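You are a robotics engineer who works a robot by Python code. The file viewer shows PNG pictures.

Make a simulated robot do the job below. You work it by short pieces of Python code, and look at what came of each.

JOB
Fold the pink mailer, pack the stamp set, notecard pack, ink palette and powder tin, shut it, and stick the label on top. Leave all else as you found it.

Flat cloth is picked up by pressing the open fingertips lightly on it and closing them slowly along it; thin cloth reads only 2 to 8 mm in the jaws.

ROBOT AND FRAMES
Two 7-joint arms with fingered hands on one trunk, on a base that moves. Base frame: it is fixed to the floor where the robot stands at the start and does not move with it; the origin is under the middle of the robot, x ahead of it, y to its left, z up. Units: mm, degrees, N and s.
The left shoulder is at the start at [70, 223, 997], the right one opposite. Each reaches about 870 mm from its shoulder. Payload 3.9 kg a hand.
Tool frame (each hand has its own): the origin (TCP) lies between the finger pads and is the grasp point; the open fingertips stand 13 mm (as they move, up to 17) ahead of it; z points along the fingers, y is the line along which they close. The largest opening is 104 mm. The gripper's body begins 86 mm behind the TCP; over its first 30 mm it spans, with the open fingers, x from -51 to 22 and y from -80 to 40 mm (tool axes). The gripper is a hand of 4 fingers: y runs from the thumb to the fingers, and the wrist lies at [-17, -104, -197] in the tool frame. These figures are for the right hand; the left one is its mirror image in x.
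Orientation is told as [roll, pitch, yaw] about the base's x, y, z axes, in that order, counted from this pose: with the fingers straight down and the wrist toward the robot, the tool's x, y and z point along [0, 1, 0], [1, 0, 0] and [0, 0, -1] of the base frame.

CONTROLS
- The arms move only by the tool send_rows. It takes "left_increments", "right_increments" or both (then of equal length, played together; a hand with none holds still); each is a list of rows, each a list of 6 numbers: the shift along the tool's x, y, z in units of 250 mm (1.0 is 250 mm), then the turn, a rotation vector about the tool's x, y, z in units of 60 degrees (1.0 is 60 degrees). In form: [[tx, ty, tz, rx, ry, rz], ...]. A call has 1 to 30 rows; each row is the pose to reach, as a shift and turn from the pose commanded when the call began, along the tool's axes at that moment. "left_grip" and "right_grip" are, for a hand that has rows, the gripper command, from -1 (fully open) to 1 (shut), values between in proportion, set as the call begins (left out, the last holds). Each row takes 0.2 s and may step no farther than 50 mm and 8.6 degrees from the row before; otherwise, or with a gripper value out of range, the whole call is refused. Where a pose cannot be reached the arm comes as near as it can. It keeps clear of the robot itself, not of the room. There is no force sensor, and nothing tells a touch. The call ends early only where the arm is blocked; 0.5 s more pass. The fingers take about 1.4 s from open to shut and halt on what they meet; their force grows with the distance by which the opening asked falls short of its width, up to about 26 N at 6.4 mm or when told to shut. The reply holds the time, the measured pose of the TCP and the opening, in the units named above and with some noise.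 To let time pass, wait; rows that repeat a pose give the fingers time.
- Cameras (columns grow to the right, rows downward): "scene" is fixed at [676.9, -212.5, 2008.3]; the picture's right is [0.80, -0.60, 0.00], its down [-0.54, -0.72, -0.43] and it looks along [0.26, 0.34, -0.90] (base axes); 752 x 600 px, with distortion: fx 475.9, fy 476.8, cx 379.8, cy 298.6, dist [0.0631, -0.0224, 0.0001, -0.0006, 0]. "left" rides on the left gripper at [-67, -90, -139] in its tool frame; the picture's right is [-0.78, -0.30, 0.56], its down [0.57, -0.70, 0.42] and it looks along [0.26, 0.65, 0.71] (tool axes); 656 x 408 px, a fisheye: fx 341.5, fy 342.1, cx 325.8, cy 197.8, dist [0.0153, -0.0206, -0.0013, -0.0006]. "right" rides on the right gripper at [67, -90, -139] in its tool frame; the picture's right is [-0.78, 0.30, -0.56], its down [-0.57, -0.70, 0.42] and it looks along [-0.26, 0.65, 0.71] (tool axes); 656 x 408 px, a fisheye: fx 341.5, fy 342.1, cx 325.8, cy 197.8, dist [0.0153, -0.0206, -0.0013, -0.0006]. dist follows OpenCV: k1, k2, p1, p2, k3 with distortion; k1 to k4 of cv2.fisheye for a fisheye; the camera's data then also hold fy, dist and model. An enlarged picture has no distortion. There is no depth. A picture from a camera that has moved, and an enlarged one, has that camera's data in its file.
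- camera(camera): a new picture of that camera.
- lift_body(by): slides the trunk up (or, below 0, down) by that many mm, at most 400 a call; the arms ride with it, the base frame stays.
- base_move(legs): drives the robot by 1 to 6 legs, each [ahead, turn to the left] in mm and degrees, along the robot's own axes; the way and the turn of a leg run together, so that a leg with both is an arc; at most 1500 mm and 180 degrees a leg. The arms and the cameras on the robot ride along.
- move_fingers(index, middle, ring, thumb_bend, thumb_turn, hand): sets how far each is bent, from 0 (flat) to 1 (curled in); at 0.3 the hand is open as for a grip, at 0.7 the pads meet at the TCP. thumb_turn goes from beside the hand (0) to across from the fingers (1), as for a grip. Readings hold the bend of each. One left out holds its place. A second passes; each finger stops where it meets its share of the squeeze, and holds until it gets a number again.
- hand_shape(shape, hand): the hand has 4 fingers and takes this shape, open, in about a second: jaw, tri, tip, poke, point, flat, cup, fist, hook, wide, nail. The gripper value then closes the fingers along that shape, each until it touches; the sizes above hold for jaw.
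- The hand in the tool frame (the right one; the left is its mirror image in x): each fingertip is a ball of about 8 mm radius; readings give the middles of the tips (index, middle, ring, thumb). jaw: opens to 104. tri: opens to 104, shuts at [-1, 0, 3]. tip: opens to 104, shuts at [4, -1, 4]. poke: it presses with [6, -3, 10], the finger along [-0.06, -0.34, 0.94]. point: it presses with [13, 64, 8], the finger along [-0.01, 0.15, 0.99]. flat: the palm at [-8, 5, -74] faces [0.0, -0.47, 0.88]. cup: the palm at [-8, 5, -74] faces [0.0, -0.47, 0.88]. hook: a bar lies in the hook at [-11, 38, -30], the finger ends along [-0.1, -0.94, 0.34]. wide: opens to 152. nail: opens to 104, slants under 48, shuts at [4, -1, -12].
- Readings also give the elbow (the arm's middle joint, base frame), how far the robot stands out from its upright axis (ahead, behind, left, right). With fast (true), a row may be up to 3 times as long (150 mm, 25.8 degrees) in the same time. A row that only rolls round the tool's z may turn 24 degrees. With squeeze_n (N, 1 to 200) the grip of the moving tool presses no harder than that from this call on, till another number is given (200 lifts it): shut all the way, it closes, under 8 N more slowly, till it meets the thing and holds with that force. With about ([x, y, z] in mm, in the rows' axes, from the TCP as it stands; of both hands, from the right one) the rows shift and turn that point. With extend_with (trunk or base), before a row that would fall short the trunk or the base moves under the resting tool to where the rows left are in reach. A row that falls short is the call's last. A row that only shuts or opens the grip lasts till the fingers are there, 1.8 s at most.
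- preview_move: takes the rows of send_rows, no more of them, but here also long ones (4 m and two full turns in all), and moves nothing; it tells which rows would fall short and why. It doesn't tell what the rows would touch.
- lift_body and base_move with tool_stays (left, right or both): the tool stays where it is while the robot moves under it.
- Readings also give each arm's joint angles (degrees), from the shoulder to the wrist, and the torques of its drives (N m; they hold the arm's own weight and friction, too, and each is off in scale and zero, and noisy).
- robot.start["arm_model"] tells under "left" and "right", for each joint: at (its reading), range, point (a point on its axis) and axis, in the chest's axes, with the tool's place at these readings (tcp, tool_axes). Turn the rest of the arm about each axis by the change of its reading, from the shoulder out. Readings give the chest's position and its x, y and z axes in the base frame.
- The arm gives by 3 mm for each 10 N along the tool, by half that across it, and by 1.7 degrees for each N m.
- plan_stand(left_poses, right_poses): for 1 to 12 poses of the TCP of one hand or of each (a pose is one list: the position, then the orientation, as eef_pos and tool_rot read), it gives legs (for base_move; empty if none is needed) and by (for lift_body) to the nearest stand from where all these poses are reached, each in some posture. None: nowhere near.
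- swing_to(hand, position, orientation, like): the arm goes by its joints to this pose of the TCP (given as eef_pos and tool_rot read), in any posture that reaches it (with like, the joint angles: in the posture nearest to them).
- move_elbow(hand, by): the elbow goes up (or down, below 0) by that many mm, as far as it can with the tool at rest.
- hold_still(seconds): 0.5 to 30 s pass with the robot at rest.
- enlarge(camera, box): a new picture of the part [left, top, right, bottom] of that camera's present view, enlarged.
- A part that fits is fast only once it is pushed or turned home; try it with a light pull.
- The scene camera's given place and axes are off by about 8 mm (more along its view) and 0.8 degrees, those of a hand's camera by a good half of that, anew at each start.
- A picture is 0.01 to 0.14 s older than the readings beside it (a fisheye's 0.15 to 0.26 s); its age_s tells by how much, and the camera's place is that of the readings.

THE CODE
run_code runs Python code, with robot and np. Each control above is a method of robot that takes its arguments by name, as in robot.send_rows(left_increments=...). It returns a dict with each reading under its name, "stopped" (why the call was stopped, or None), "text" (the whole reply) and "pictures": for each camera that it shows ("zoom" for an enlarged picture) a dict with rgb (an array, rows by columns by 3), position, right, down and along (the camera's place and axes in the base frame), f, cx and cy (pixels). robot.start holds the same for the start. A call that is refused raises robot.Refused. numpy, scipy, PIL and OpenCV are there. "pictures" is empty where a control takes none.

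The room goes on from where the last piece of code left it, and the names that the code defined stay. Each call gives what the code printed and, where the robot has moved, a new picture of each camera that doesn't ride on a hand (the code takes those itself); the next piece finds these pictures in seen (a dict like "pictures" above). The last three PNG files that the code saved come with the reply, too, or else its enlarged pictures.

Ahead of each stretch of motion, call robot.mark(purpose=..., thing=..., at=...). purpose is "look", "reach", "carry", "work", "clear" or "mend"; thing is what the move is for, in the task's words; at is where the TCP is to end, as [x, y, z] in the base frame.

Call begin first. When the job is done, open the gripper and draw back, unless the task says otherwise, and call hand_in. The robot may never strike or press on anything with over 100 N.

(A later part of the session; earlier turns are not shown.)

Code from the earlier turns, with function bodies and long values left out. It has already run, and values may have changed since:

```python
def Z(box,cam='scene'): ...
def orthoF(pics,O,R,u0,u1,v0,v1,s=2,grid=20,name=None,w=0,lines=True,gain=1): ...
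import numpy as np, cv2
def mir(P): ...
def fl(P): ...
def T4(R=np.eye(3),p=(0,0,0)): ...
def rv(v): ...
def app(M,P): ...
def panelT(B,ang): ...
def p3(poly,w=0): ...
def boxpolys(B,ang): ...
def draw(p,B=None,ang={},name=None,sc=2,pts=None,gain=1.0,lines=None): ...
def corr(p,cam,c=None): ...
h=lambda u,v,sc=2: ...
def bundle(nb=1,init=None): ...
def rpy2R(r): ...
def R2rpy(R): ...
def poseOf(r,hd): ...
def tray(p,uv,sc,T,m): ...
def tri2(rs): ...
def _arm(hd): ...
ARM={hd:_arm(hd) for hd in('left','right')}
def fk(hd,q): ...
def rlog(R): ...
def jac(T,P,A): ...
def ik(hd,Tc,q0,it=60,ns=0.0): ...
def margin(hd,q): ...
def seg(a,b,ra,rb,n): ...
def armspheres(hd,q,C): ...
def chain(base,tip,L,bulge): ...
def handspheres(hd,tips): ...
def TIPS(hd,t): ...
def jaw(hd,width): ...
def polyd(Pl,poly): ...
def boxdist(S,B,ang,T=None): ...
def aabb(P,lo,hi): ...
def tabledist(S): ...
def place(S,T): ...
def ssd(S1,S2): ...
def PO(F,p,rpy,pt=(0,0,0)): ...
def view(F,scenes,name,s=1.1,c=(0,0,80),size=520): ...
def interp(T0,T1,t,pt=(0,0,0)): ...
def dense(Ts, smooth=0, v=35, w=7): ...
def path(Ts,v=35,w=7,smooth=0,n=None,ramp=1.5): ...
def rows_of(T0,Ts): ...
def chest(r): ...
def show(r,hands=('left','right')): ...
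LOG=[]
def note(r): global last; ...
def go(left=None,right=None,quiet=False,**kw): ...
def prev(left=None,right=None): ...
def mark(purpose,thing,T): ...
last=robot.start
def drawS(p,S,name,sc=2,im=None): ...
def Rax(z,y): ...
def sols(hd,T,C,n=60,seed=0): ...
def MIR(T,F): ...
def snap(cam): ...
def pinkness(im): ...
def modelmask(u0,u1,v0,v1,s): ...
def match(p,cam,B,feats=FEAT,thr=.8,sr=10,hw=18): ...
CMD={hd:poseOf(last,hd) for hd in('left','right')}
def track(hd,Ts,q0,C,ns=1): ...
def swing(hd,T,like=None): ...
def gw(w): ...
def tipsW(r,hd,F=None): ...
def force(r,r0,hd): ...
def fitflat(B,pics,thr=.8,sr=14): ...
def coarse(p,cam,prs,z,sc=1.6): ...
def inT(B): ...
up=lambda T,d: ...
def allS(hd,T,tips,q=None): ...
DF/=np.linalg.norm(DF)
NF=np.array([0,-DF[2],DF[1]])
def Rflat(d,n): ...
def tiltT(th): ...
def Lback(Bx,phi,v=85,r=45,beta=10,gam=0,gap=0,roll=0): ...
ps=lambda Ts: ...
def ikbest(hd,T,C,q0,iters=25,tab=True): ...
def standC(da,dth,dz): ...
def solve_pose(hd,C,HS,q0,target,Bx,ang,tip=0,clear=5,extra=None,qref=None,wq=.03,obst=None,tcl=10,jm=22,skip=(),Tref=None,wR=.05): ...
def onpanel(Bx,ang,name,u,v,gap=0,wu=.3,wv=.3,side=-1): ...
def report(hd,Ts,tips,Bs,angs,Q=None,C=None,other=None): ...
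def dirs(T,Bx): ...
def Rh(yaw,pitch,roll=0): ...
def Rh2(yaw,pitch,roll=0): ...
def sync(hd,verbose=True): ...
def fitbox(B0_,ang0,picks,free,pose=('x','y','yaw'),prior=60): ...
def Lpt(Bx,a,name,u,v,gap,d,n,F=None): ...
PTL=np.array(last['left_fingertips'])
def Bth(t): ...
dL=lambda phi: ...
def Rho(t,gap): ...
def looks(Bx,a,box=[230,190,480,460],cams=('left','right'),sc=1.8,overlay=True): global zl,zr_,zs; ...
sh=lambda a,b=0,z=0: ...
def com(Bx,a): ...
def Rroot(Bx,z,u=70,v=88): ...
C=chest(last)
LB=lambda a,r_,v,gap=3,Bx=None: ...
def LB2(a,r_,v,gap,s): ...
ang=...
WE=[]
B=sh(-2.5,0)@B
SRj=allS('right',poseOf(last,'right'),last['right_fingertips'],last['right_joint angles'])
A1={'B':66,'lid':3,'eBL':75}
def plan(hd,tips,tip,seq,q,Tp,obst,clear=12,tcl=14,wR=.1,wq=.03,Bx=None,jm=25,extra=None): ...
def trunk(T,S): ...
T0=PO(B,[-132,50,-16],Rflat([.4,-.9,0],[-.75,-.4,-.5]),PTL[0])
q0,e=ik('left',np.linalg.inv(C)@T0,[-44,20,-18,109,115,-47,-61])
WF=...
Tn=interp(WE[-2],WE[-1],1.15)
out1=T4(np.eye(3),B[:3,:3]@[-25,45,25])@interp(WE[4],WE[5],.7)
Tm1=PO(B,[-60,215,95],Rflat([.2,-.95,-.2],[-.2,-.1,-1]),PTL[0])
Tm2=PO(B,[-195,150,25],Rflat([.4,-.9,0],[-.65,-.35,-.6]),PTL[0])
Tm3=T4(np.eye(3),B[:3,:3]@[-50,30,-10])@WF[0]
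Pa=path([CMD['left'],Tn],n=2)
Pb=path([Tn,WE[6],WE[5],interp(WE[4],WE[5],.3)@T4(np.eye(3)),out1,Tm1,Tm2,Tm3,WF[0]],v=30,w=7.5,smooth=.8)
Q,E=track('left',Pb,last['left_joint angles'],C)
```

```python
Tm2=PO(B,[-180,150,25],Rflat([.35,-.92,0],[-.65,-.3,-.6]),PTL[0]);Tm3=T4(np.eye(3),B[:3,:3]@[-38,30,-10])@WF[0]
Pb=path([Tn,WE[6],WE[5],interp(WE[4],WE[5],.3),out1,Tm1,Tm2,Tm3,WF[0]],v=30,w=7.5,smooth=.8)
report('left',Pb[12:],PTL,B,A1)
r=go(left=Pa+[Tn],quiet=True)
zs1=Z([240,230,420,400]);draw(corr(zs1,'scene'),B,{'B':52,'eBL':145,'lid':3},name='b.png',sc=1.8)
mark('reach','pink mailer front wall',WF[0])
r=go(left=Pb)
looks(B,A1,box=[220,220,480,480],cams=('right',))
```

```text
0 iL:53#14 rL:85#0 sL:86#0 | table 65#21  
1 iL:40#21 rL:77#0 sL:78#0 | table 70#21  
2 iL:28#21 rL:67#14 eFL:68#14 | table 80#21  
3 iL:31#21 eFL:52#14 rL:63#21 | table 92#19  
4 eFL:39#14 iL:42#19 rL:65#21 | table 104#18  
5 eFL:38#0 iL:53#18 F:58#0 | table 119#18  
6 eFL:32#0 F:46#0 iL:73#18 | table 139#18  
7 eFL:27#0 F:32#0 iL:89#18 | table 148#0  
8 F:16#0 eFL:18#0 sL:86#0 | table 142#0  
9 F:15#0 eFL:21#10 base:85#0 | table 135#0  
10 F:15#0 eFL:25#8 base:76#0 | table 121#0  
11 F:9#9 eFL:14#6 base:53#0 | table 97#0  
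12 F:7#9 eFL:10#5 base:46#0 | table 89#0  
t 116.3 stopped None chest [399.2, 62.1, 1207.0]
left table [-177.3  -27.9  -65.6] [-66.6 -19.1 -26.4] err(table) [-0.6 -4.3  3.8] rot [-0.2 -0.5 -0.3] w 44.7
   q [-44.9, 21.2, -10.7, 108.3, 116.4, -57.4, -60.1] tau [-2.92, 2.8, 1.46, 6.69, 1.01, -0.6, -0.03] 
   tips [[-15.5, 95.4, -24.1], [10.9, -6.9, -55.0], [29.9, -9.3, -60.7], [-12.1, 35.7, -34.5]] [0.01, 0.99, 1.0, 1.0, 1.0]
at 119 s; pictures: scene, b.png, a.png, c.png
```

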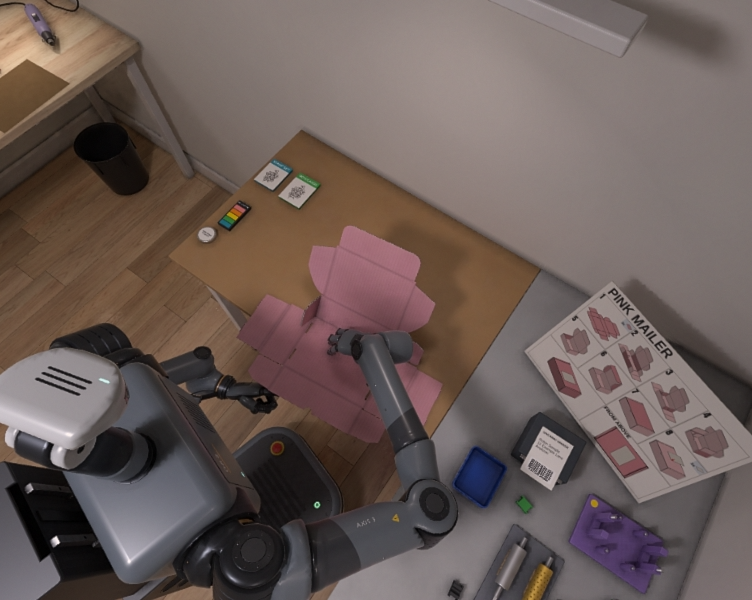

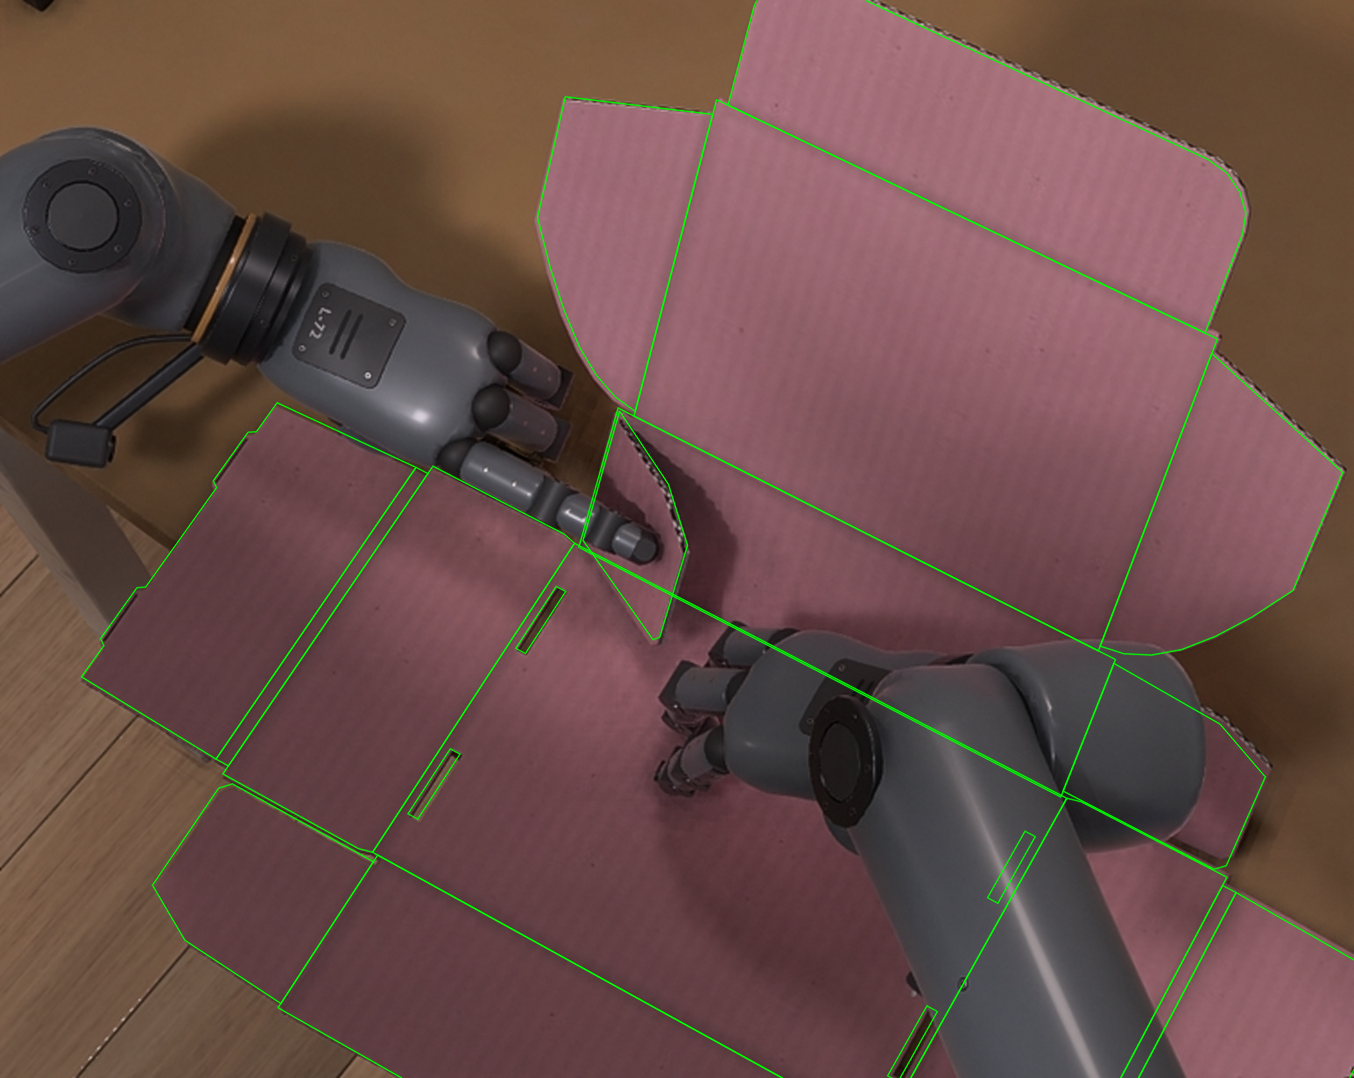

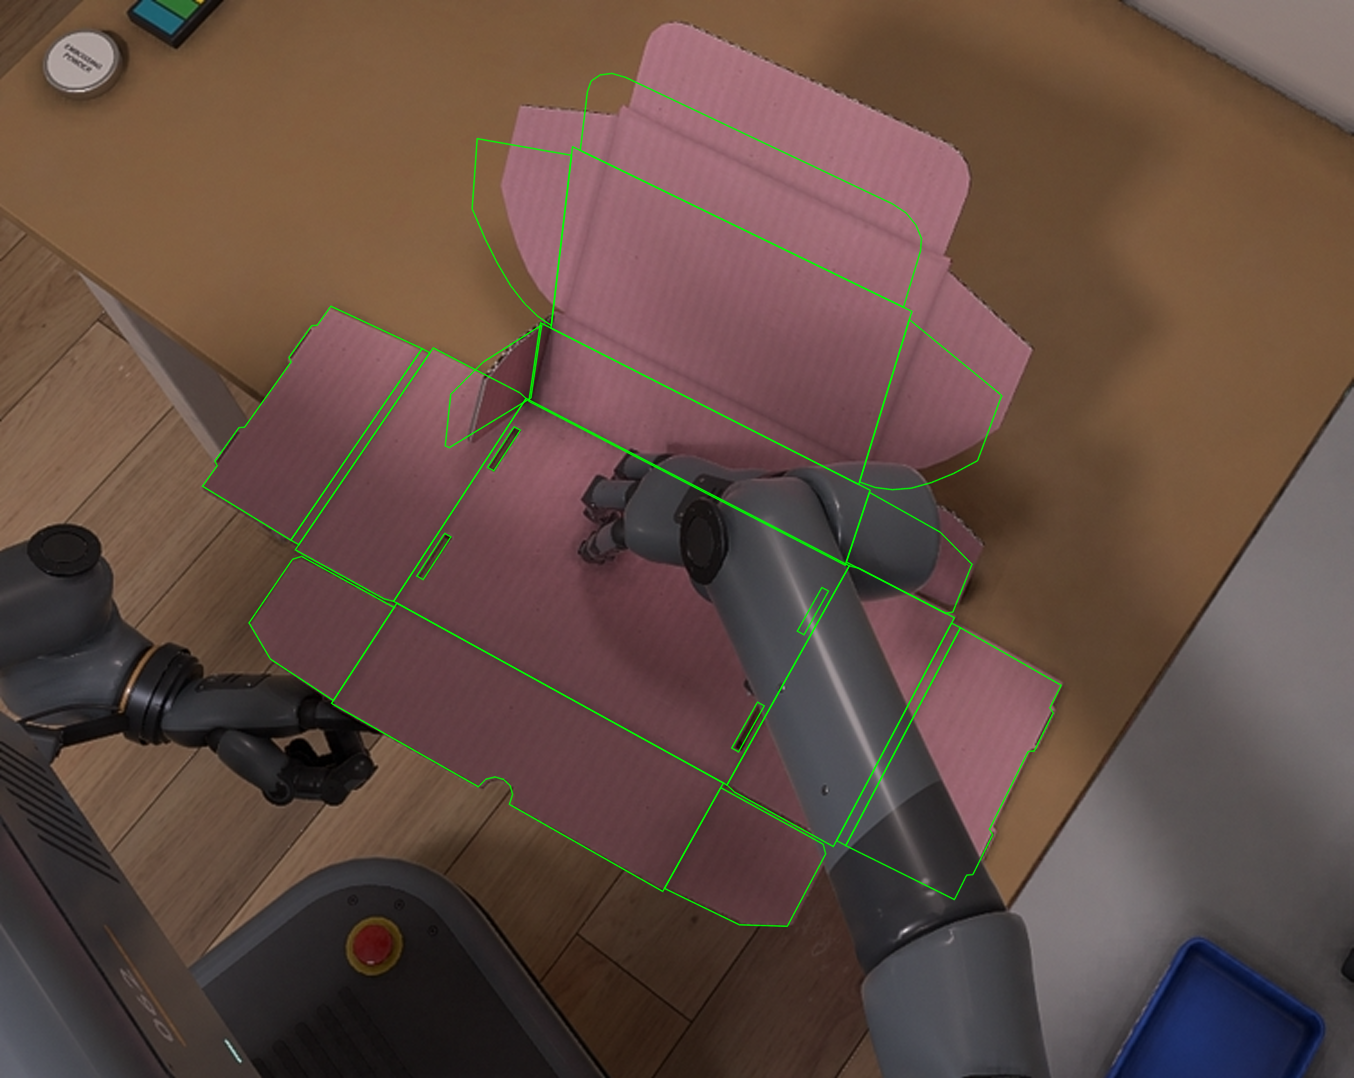

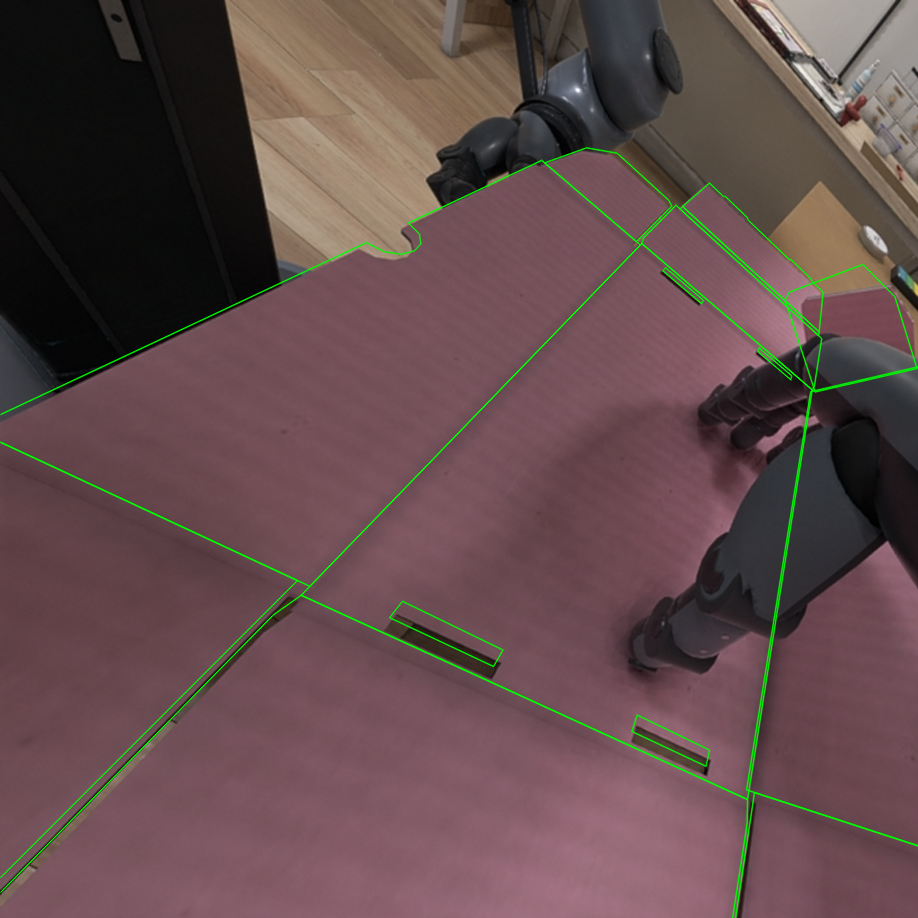

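```python
import inspect,types
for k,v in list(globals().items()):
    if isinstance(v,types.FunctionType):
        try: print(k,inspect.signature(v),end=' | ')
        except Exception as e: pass
print()
print(ang); print(inT(B)); print(last['text'])
import time
```

```text
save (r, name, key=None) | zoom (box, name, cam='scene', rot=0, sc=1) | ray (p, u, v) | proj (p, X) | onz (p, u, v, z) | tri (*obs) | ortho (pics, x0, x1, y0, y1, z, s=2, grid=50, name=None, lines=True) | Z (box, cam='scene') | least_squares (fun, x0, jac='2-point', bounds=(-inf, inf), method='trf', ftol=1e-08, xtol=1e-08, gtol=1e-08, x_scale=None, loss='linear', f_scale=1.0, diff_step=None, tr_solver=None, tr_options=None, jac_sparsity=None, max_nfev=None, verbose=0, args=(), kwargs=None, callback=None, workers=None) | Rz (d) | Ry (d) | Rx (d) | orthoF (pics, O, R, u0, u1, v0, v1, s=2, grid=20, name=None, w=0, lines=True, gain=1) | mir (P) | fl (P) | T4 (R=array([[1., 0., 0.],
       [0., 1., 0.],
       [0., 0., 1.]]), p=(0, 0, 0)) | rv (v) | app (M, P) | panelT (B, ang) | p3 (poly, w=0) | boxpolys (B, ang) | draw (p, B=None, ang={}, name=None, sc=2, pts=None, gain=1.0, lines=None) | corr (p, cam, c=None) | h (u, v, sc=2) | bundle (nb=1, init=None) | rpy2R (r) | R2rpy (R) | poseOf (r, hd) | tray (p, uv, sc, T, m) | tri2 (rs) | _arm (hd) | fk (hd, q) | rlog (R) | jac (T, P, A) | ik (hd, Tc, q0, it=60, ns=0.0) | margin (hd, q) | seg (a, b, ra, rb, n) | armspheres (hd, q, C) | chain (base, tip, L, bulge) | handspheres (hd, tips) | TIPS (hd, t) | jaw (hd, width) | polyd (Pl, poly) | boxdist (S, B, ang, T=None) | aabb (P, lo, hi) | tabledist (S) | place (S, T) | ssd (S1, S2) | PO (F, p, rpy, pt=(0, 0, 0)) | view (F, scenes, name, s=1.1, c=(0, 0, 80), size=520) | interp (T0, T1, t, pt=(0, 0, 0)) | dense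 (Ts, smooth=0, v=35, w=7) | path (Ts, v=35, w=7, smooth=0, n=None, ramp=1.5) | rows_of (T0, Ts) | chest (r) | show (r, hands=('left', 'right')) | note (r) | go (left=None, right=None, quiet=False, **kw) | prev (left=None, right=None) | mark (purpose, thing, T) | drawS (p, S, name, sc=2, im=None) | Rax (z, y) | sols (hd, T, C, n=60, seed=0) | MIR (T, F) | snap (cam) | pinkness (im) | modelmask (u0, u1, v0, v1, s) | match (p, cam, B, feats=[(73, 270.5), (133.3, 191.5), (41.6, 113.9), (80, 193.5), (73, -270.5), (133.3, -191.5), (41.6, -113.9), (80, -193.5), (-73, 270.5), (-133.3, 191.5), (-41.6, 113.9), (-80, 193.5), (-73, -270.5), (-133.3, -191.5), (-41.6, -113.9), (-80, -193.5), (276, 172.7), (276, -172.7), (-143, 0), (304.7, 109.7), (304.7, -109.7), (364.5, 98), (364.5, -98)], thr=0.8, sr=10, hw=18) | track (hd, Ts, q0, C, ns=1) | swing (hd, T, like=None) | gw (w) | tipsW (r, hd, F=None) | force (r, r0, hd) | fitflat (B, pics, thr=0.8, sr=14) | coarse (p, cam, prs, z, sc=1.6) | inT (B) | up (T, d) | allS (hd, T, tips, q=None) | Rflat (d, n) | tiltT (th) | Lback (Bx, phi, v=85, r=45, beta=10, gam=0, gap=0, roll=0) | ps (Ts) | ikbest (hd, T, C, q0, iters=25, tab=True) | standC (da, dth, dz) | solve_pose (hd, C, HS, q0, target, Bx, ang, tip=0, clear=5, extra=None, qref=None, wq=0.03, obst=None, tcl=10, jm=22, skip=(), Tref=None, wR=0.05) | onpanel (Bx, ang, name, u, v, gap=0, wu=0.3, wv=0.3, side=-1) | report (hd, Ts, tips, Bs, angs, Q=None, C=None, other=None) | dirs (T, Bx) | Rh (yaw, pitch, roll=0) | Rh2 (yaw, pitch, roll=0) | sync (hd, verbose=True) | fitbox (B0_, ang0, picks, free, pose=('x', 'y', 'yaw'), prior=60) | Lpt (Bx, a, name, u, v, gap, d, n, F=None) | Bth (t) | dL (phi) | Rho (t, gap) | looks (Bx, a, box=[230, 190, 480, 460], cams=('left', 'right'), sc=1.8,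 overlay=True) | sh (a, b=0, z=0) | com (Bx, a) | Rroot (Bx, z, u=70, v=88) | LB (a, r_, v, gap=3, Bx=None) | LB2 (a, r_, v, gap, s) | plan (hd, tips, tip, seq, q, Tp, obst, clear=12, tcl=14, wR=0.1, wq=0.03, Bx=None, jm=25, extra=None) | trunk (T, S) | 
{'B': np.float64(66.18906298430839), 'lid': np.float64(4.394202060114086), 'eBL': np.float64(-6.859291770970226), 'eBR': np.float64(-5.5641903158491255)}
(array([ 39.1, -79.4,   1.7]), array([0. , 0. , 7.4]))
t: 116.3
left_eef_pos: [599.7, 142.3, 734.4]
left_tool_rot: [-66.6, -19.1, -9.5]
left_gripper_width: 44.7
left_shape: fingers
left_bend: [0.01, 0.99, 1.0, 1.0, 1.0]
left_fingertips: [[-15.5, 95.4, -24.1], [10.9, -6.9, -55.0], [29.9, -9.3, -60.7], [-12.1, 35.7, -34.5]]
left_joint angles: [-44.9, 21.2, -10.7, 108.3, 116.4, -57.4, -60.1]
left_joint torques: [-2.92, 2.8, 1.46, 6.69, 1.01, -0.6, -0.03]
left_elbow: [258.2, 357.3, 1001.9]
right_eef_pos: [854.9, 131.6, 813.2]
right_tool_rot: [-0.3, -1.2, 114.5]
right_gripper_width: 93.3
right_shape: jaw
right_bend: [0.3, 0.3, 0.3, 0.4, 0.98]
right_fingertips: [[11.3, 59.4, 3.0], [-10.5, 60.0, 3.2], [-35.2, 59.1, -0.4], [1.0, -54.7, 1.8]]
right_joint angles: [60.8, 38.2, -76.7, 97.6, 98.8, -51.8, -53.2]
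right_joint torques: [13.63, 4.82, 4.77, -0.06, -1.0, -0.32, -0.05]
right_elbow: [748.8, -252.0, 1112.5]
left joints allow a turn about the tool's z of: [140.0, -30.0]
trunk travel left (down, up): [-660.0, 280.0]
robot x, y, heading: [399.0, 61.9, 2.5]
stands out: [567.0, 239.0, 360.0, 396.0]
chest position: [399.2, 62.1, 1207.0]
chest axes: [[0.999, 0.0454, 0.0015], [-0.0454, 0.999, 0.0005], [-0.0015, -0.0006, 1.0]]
at 119 s; pictures: none, as the robot has not moved
```

```python
ang.update(B=52,eBL=90,lid=2)
looks(B,ang)
print(CMD['left']-WF[0])
for T in WF: print(app(np.linalg.inv(B)@T,PTL[0]), R2rpy((np.linalg.inv(B)@T)[:3,:3]))
```

```text
[[-0. -0.  0.  0.]
 [-0.  0.  0.  0.]
 [ 0.  0. -0.  0.]
 [ 0.  0.  0.  0.]]
[-130.5   50.   -16.6] [-66.  -19.2 -34.2]
[-130.2   50.    11.4] [-66.3 -19.7 -34.2]
[-120.2   50.    32.1] [-66.5 -20.1 -34.1]
[-102.4   50.    46.6] [-66.6 -20.4 -34. ]
[-80.1  50.   52.3] [-67.6 -16.4 -27. ]
[-55.2  50.   46.1] [-71.3  -9.4 -12.6]
[-38.5  50.   32.3] [-73.9  -5.2  -3.4]
at 124 s; pictures: a.png, b.png, c.png
```

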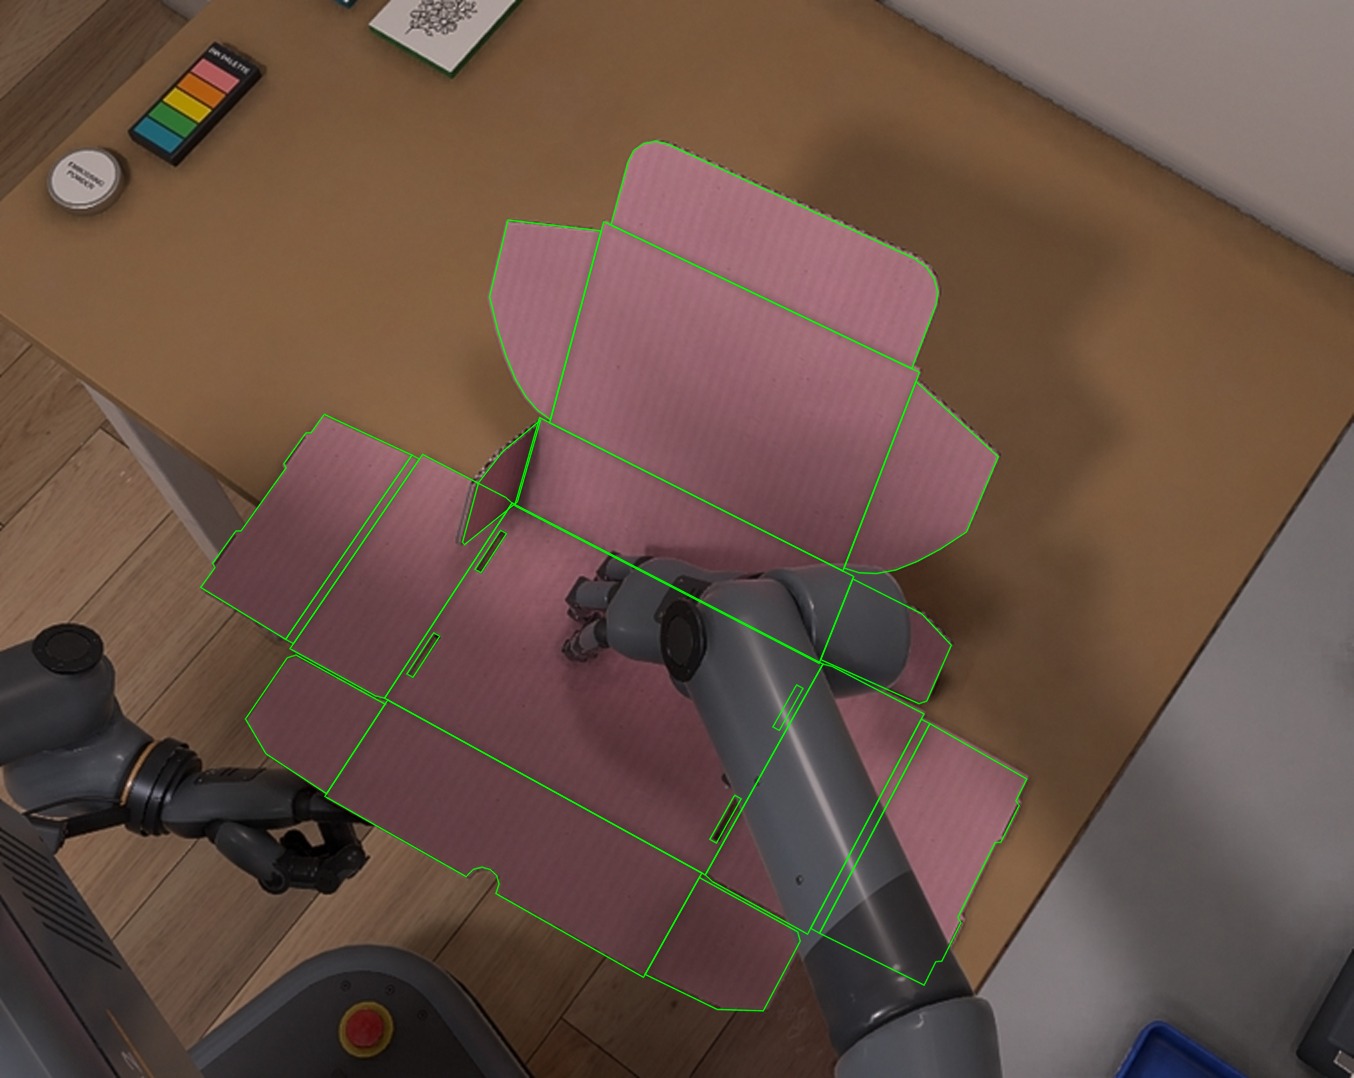

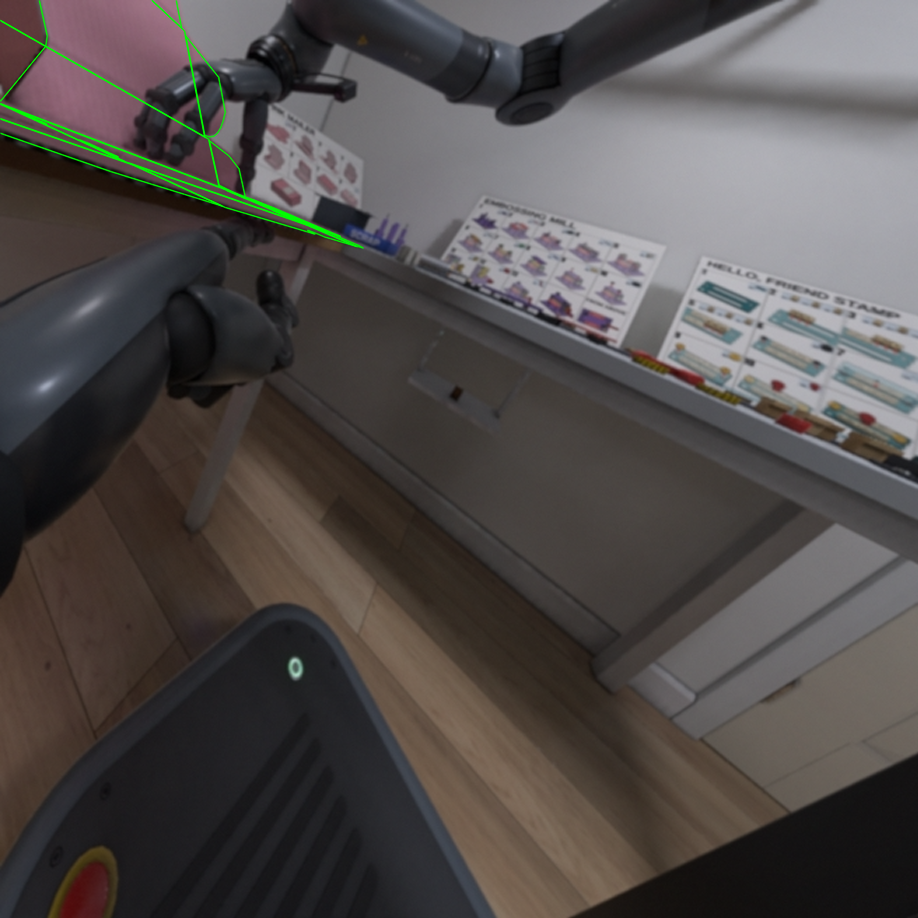

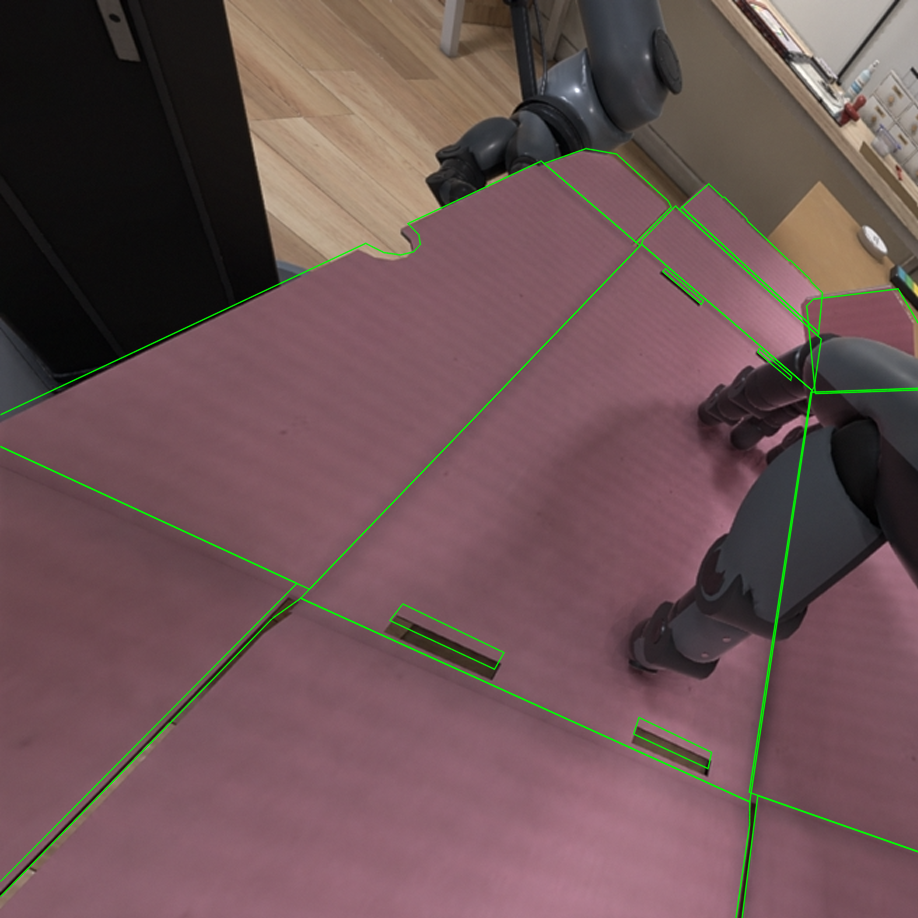

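```python
ang.update(eBL=87)
Bi=np.linalg.inv(B)
P=path(WF,v=16,w=5,smooth=.6)
print(len(P))
r0=last
mark('work','front wall of the pink mailer',WF[-1])
r=go(left=P)
print(tipsW(r,'left',B)[0], force(r,r0,'left'))
ang['F']=142
looks(B,ang)
```

```text
13
t 127.5 stopped None chest [397.3, 61.6, 1207.7]
left table [-99.1 -66.1   9.1] [-74.4  -6.4   3.9] err(table) [-2.3 -6.1  5.8] rot [-0.2 -0.5  1.2] w 43.2
   q [-53.8, 15.4, -16.4, 126.2, 112.1, -26.9, -39.8] tau [-2.92, -0.14, 3.85, 6.82, 0.44, 2.2, 0.51] 
   tips [[-15.7, 93.6, -23.1], [10.9, -6.9, -55.0], [29.9, -9.3, -60.7], [-12.1, 35.7, -34.5]] [0.03, 0.99, 1.0, 1.0, 1.0]
[-43.7  43.4  39. ] [-13.9   1.5   5.3]
at 131 s; pictures: scene, a.png, b.png, c.png
```

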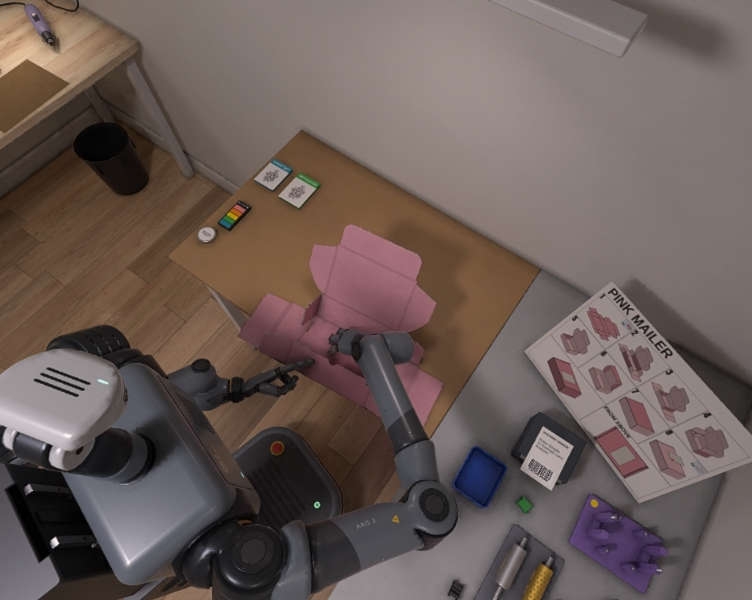

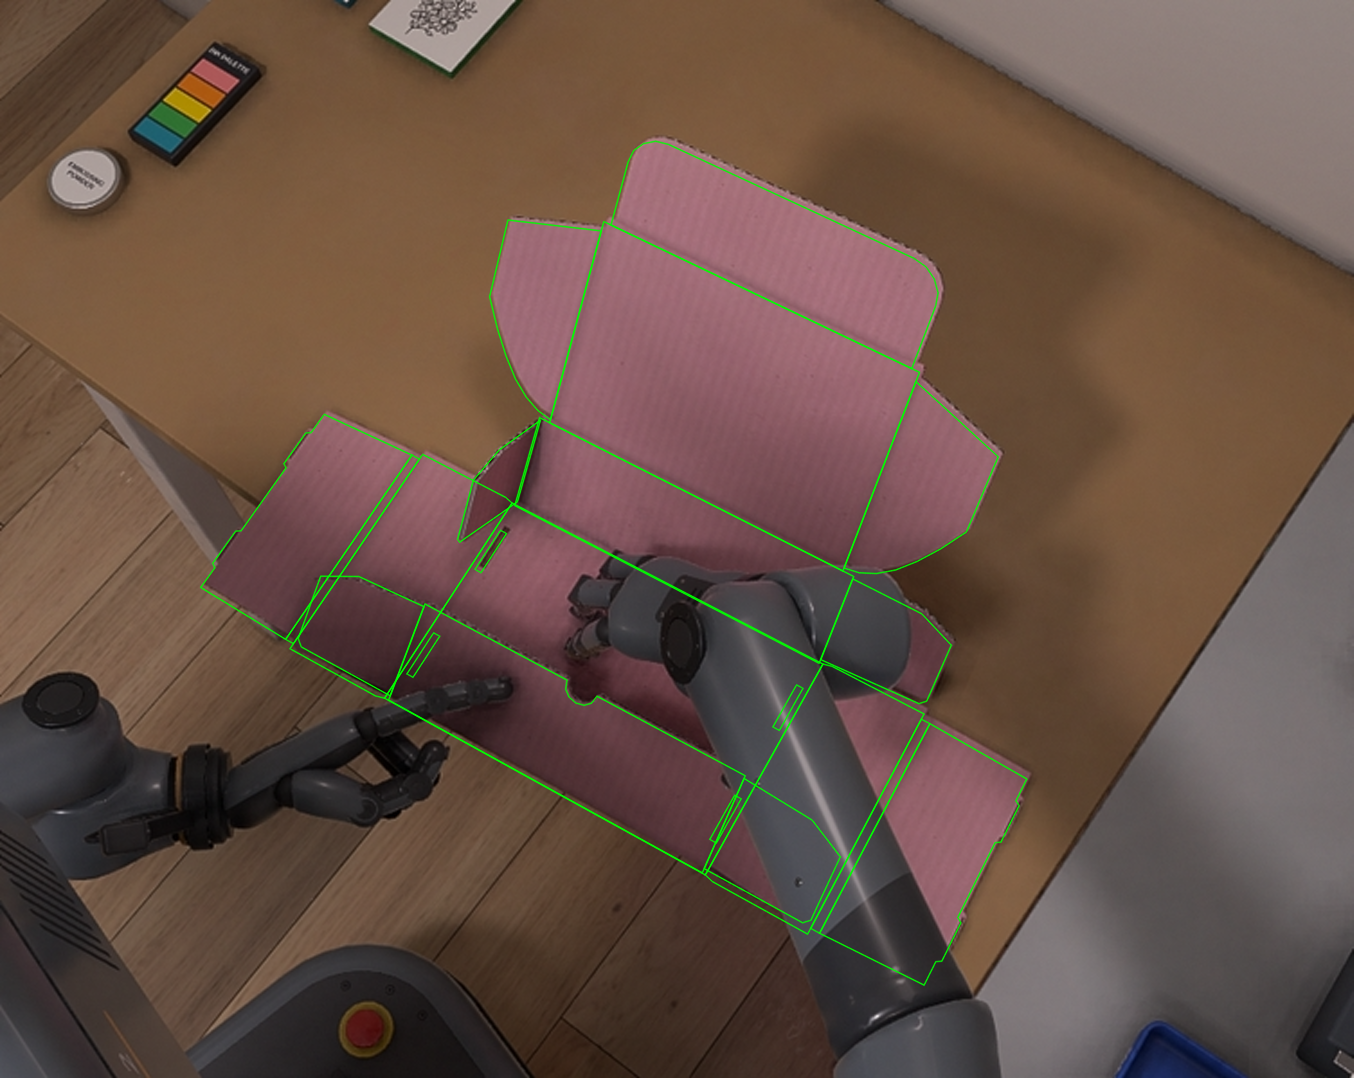

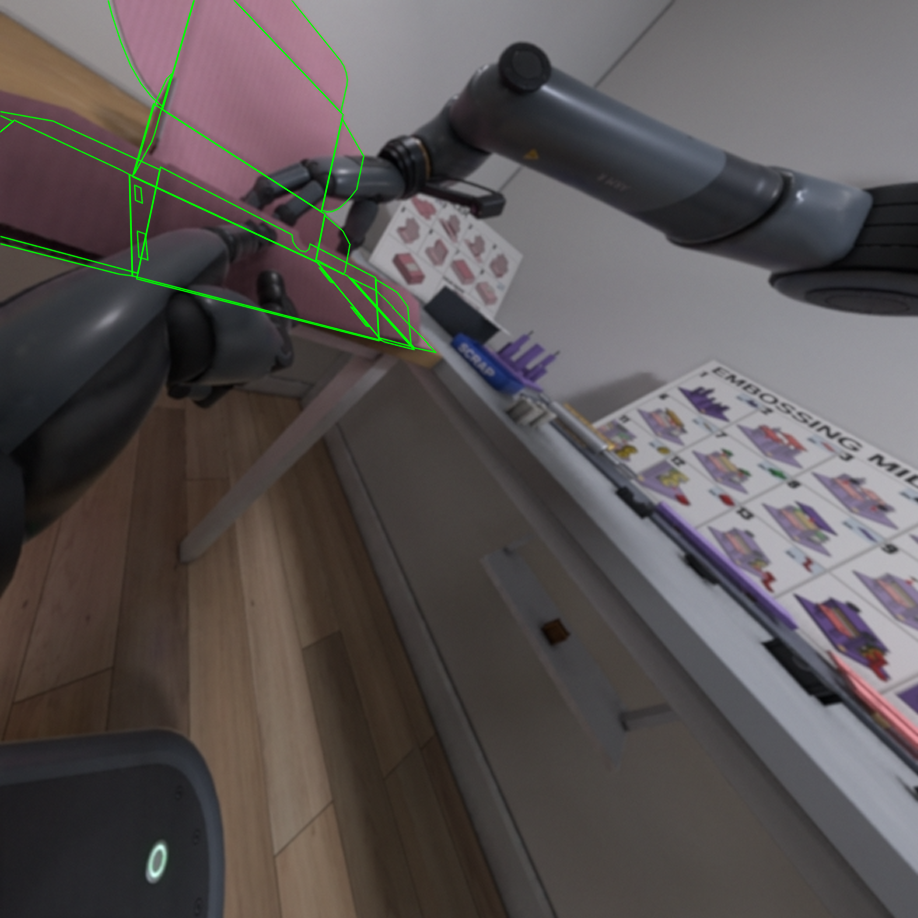

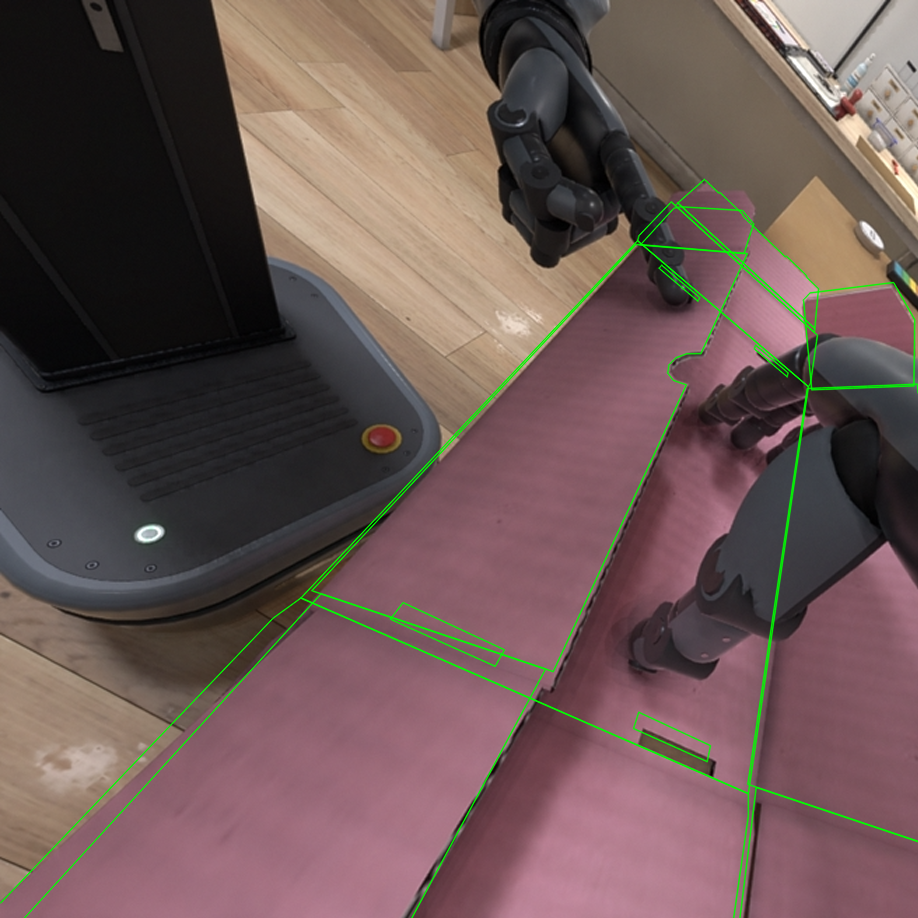

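```python
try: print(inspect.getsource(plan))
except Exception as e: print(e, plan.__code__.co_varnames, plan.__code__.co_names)
C=chest(last)
A2=dict(ang,F=80)
qL=np.array(last['left_joint angles'])
seq=[(dict(A2,eFL=e),'eFL',-106.5,169.5,g) for e,g in [(0,15),(0,0),(30,0),(60,0),(90,0),(120,0),(148,0)]]
out=plan('left',PTL,0,seq,qL,WF[4],SRj,extra=trunk)
print(type(out),len(out))
```

```text
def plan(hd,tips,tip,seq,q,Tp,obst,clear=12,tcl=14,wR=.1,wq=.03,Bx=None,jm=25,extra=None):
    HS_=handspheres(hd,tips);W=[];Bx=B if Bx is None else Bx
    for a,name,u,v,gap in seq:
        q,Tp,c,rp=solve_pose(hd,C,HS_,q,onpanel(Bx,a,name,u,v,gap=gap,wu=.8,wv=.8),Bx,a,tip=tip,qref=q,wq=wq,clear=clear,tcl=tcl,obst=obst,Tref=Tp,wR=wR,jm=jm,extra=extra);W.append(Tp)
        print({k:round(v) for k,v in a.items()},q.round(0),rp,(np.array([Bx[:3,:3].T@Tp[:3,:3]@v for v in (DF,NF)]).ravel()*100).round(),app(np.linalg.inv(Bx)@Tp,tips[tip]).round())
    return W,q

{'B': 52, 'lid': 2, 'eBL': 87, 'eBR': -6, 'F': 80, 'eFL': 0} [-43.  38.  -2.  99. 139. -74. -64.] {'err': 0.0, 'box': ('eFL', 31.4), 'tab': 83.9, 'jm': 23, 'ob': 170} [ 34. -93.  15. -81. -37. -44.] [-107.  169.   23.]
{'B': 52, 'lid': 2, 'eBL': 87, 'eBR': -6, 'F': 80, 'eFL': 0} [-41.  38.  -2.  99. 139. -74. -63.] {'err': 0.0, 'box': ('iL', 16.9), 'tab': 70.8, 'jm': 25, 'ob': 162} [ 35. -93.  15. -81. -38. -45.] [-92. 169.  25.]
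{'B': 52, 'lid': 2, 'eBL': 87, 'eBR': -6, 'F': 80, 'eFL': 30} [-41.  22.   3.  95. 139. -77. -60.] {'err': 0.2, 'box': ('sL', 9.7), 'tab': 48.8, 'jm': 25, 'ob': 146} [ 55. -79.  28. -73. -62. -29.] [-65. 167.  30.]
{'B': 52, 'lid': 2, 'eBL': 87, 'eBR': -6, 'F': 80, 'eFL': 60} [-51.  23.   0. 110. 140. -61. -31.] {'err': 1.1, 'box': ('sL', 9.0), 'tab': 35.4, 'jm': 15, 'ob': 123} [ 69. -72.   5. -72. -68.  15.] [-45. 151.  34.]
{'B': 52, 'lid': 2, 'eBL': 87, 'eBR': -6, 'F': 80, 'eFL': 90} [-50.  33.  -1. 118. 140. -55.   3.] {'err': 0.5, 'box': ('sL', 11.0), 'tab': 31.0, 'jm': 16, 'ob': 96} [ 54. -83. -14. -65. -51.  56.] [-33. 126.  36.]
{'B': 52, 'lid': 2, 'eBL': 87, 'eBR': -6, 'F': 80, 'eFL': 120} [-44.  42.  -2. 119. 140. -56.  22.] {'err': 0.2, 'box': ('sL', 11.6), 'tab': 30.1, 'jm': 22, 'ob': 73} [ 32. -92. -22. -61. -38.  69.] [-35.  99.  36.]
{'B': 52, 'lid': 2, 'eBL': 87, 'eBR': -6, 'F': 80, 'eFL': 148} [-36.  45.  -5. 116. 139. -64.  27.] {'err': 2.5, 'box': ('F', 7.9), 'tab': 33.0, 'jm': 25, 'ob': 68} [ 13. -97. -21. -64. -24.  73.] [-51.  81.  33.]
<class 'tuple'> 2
at 131 s; pictures: none, as the robot has not moved
```

```python
for hd in ARM: print(hd,ARM[hd]['rng'].T, fk(hd,last[hd+'_joint angles'])[1].round())
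# finger tip vs bend data from log
D=[]
for r in LOG:
    for hd in('left','right'):
        t=np.array(r[hd+'_fingertips']);b=r[hd+'_bend']
        if hd=='left': t[:,0]*=-1
        D.append((b,t,r[hd+'_shape']))
seen_=set()
for b,t,s in D:
    k=tuple(np.round(np.array(b)/.04).astype(int))
    if k in seen_: continue
    seen_.add(k);print(s,b,t.round().tolist())
```

```text
left [[ -66.  -23. -147.    2. -164. -115. -172.]
 [ 170.  147.  147.  144.  164.  115.  172.]] [[  70.  153.    0.]
 [  53.  220.    8.]
 [ -17.  233.  -42.]
 [-163.  261. -182.]
 [ -70.  251. -245.]
 [ 127.  205. -375.]
 [ 173.  176. -383.]]
right [[ -66.  -23. -147.    2. -164. -115. -172.]
 [ 170.  147.  147.  144.  164.  115.  172.]] [[  70. -154.    0.]
 [  88. -220.   10.]
 [ 158. -261.  -19.]
 [ 335. -332.  -93.]
 [ 395. -241. -125.]
 [ 515.  -48. -201.]
 [ 503.  -16. -244.]]
jaw [0.3, 0.3, 0.3, 0.3, 0.98] [[12.0, 59.0, 4.0], [-10.0, 60.0, 5.0], [-35.0, 60.0, 0.0], [-0.0, -60.0, 1.0]]
jaw [0.47, 0.47, 0.47, 0.47, 1.0] [[10.0, 38.0, 4.0], [-11.0, 38.0, 3.0], [-33.0, 38.0, -0.0], [1.0, -38.0, 3.0]]
jaw [0.51, 0.49, 0.47, 0.51, 1.0] [[11.0, 32.0, 4.0], [-11.0, 35.0, 4.0], [-33.0, 38.0, -0.0], [-4.0, -32.0, 2.0]]
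jaw [0.3, 0.3, 0.3, 0.37, 0.98] [[12.0, 58.0, 3.0], [-11.0, 60.0, 4.0], [-34.0, 59.0, 2.0], [-0.0, -60.0, 1.0]]
jaw [0.3, 0.31, 0.3, 0.4, 0.98] [[12.0, 58.0, 3.0], [-12.0, 59.0, 3.0], [-34.0, 59.0, 2.0], [1.0, -55.0, 2.0]]
flat [0.04, 0.02, 0.03, 0.34, 0.05] [[15.0, 91.0, -19.0], [-11.0, 103.0, -17.0], [-38.0, 94.0, -20.0], [49.0, 51.0, -46.0]]
flat [0.0, 0.0, 0.0, 0.7, 0.01] [[17.0, 96.0, -24.0], [-11.0, 108.0, -22.0], [-39.0, 98.0, -24.0], [41.0, 56.0, -48.0]]
flat [0.01, 0.02, 0.04, 0.35, 0.04] [[16.0, 93.0, -22.0], [-10.0, 103.0, -16.0], [-39.0, 92.0, -19.0], [47.0, 52.0, -46.0]]
flat [0.0, 0.0, 0.0, 0.33, 0.0] [[17.0, 96.0, -25.0], [-11.0, 107.0, -19.0], [-40.0, 97.0, -23.0], [41.0, 56.0, -47.0]]
fingers [0.0, 0.27, 0.34, 0.83, 0.33] [[16.0, 95.0, -24.0], [-11.0, 62.0, 11.0], [-34.0, 53.0, 3.0], [58.0, 26.0, -30.0]]
fingers [0.0, 0.73, 0.75, 1.0, 0.76] [[16.0, 95.0, -24.0], [-11.0, -3.0, 1.0], [-29.0, -4.0, -8.0], [22.0, 34.0, -33.0]]
fingers [0.0, 0.93, 0.98, 1.0, 1.0] [[16.0, 95.0, -24.0], [-10.0, -17.0, -44.0], [-29.0, -14.0, -58.0], [12.0, 36.0, -34.0]]
fingers [0.0, 0.99, 1.0, 1.0, 1.0] [[16.0, 95.0, -24.0], [-11.0, -7.0, -55.0], [-30.0, -9.0, -61.0], [12.0, 36.0, -34.0]]
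flat [0.03, 0.0, 0.0, 0.33, 0.0] [[16.0, 93.0, -24.0], [-11.0, 105.0, -18.0], [-39.0, 97.0, -24.0], [42.0, 56.0, -47.0]]
flat [0.0, 0.0, 0.03, 0.33, 0.0] [[16.0, 95.0, -24.0], [-11.0, 106.0, -19.0], [-38.0, 94.0, -20.0], [42.0, 56.0, -47.0]]
jaw [0.3, 0.28, 0.27, 0.34, 0.93] [[12.0, 58.0, 4.0], [-12.0, 63.0, 4.0], [-36.0, 64.0, -0.0], [8.0, -53.0, 4.0]]
fingers [0.03, 0.99, 1.0, 1.0, 1.0] [[16.0, 94.0, -23.0], [-11.0, -7.0, -55.0], [-30.0, -9.0, -61.0], [12.0, 36.0, -34.0]]
at 131 s; pictures: none, as the robot has not moved
```

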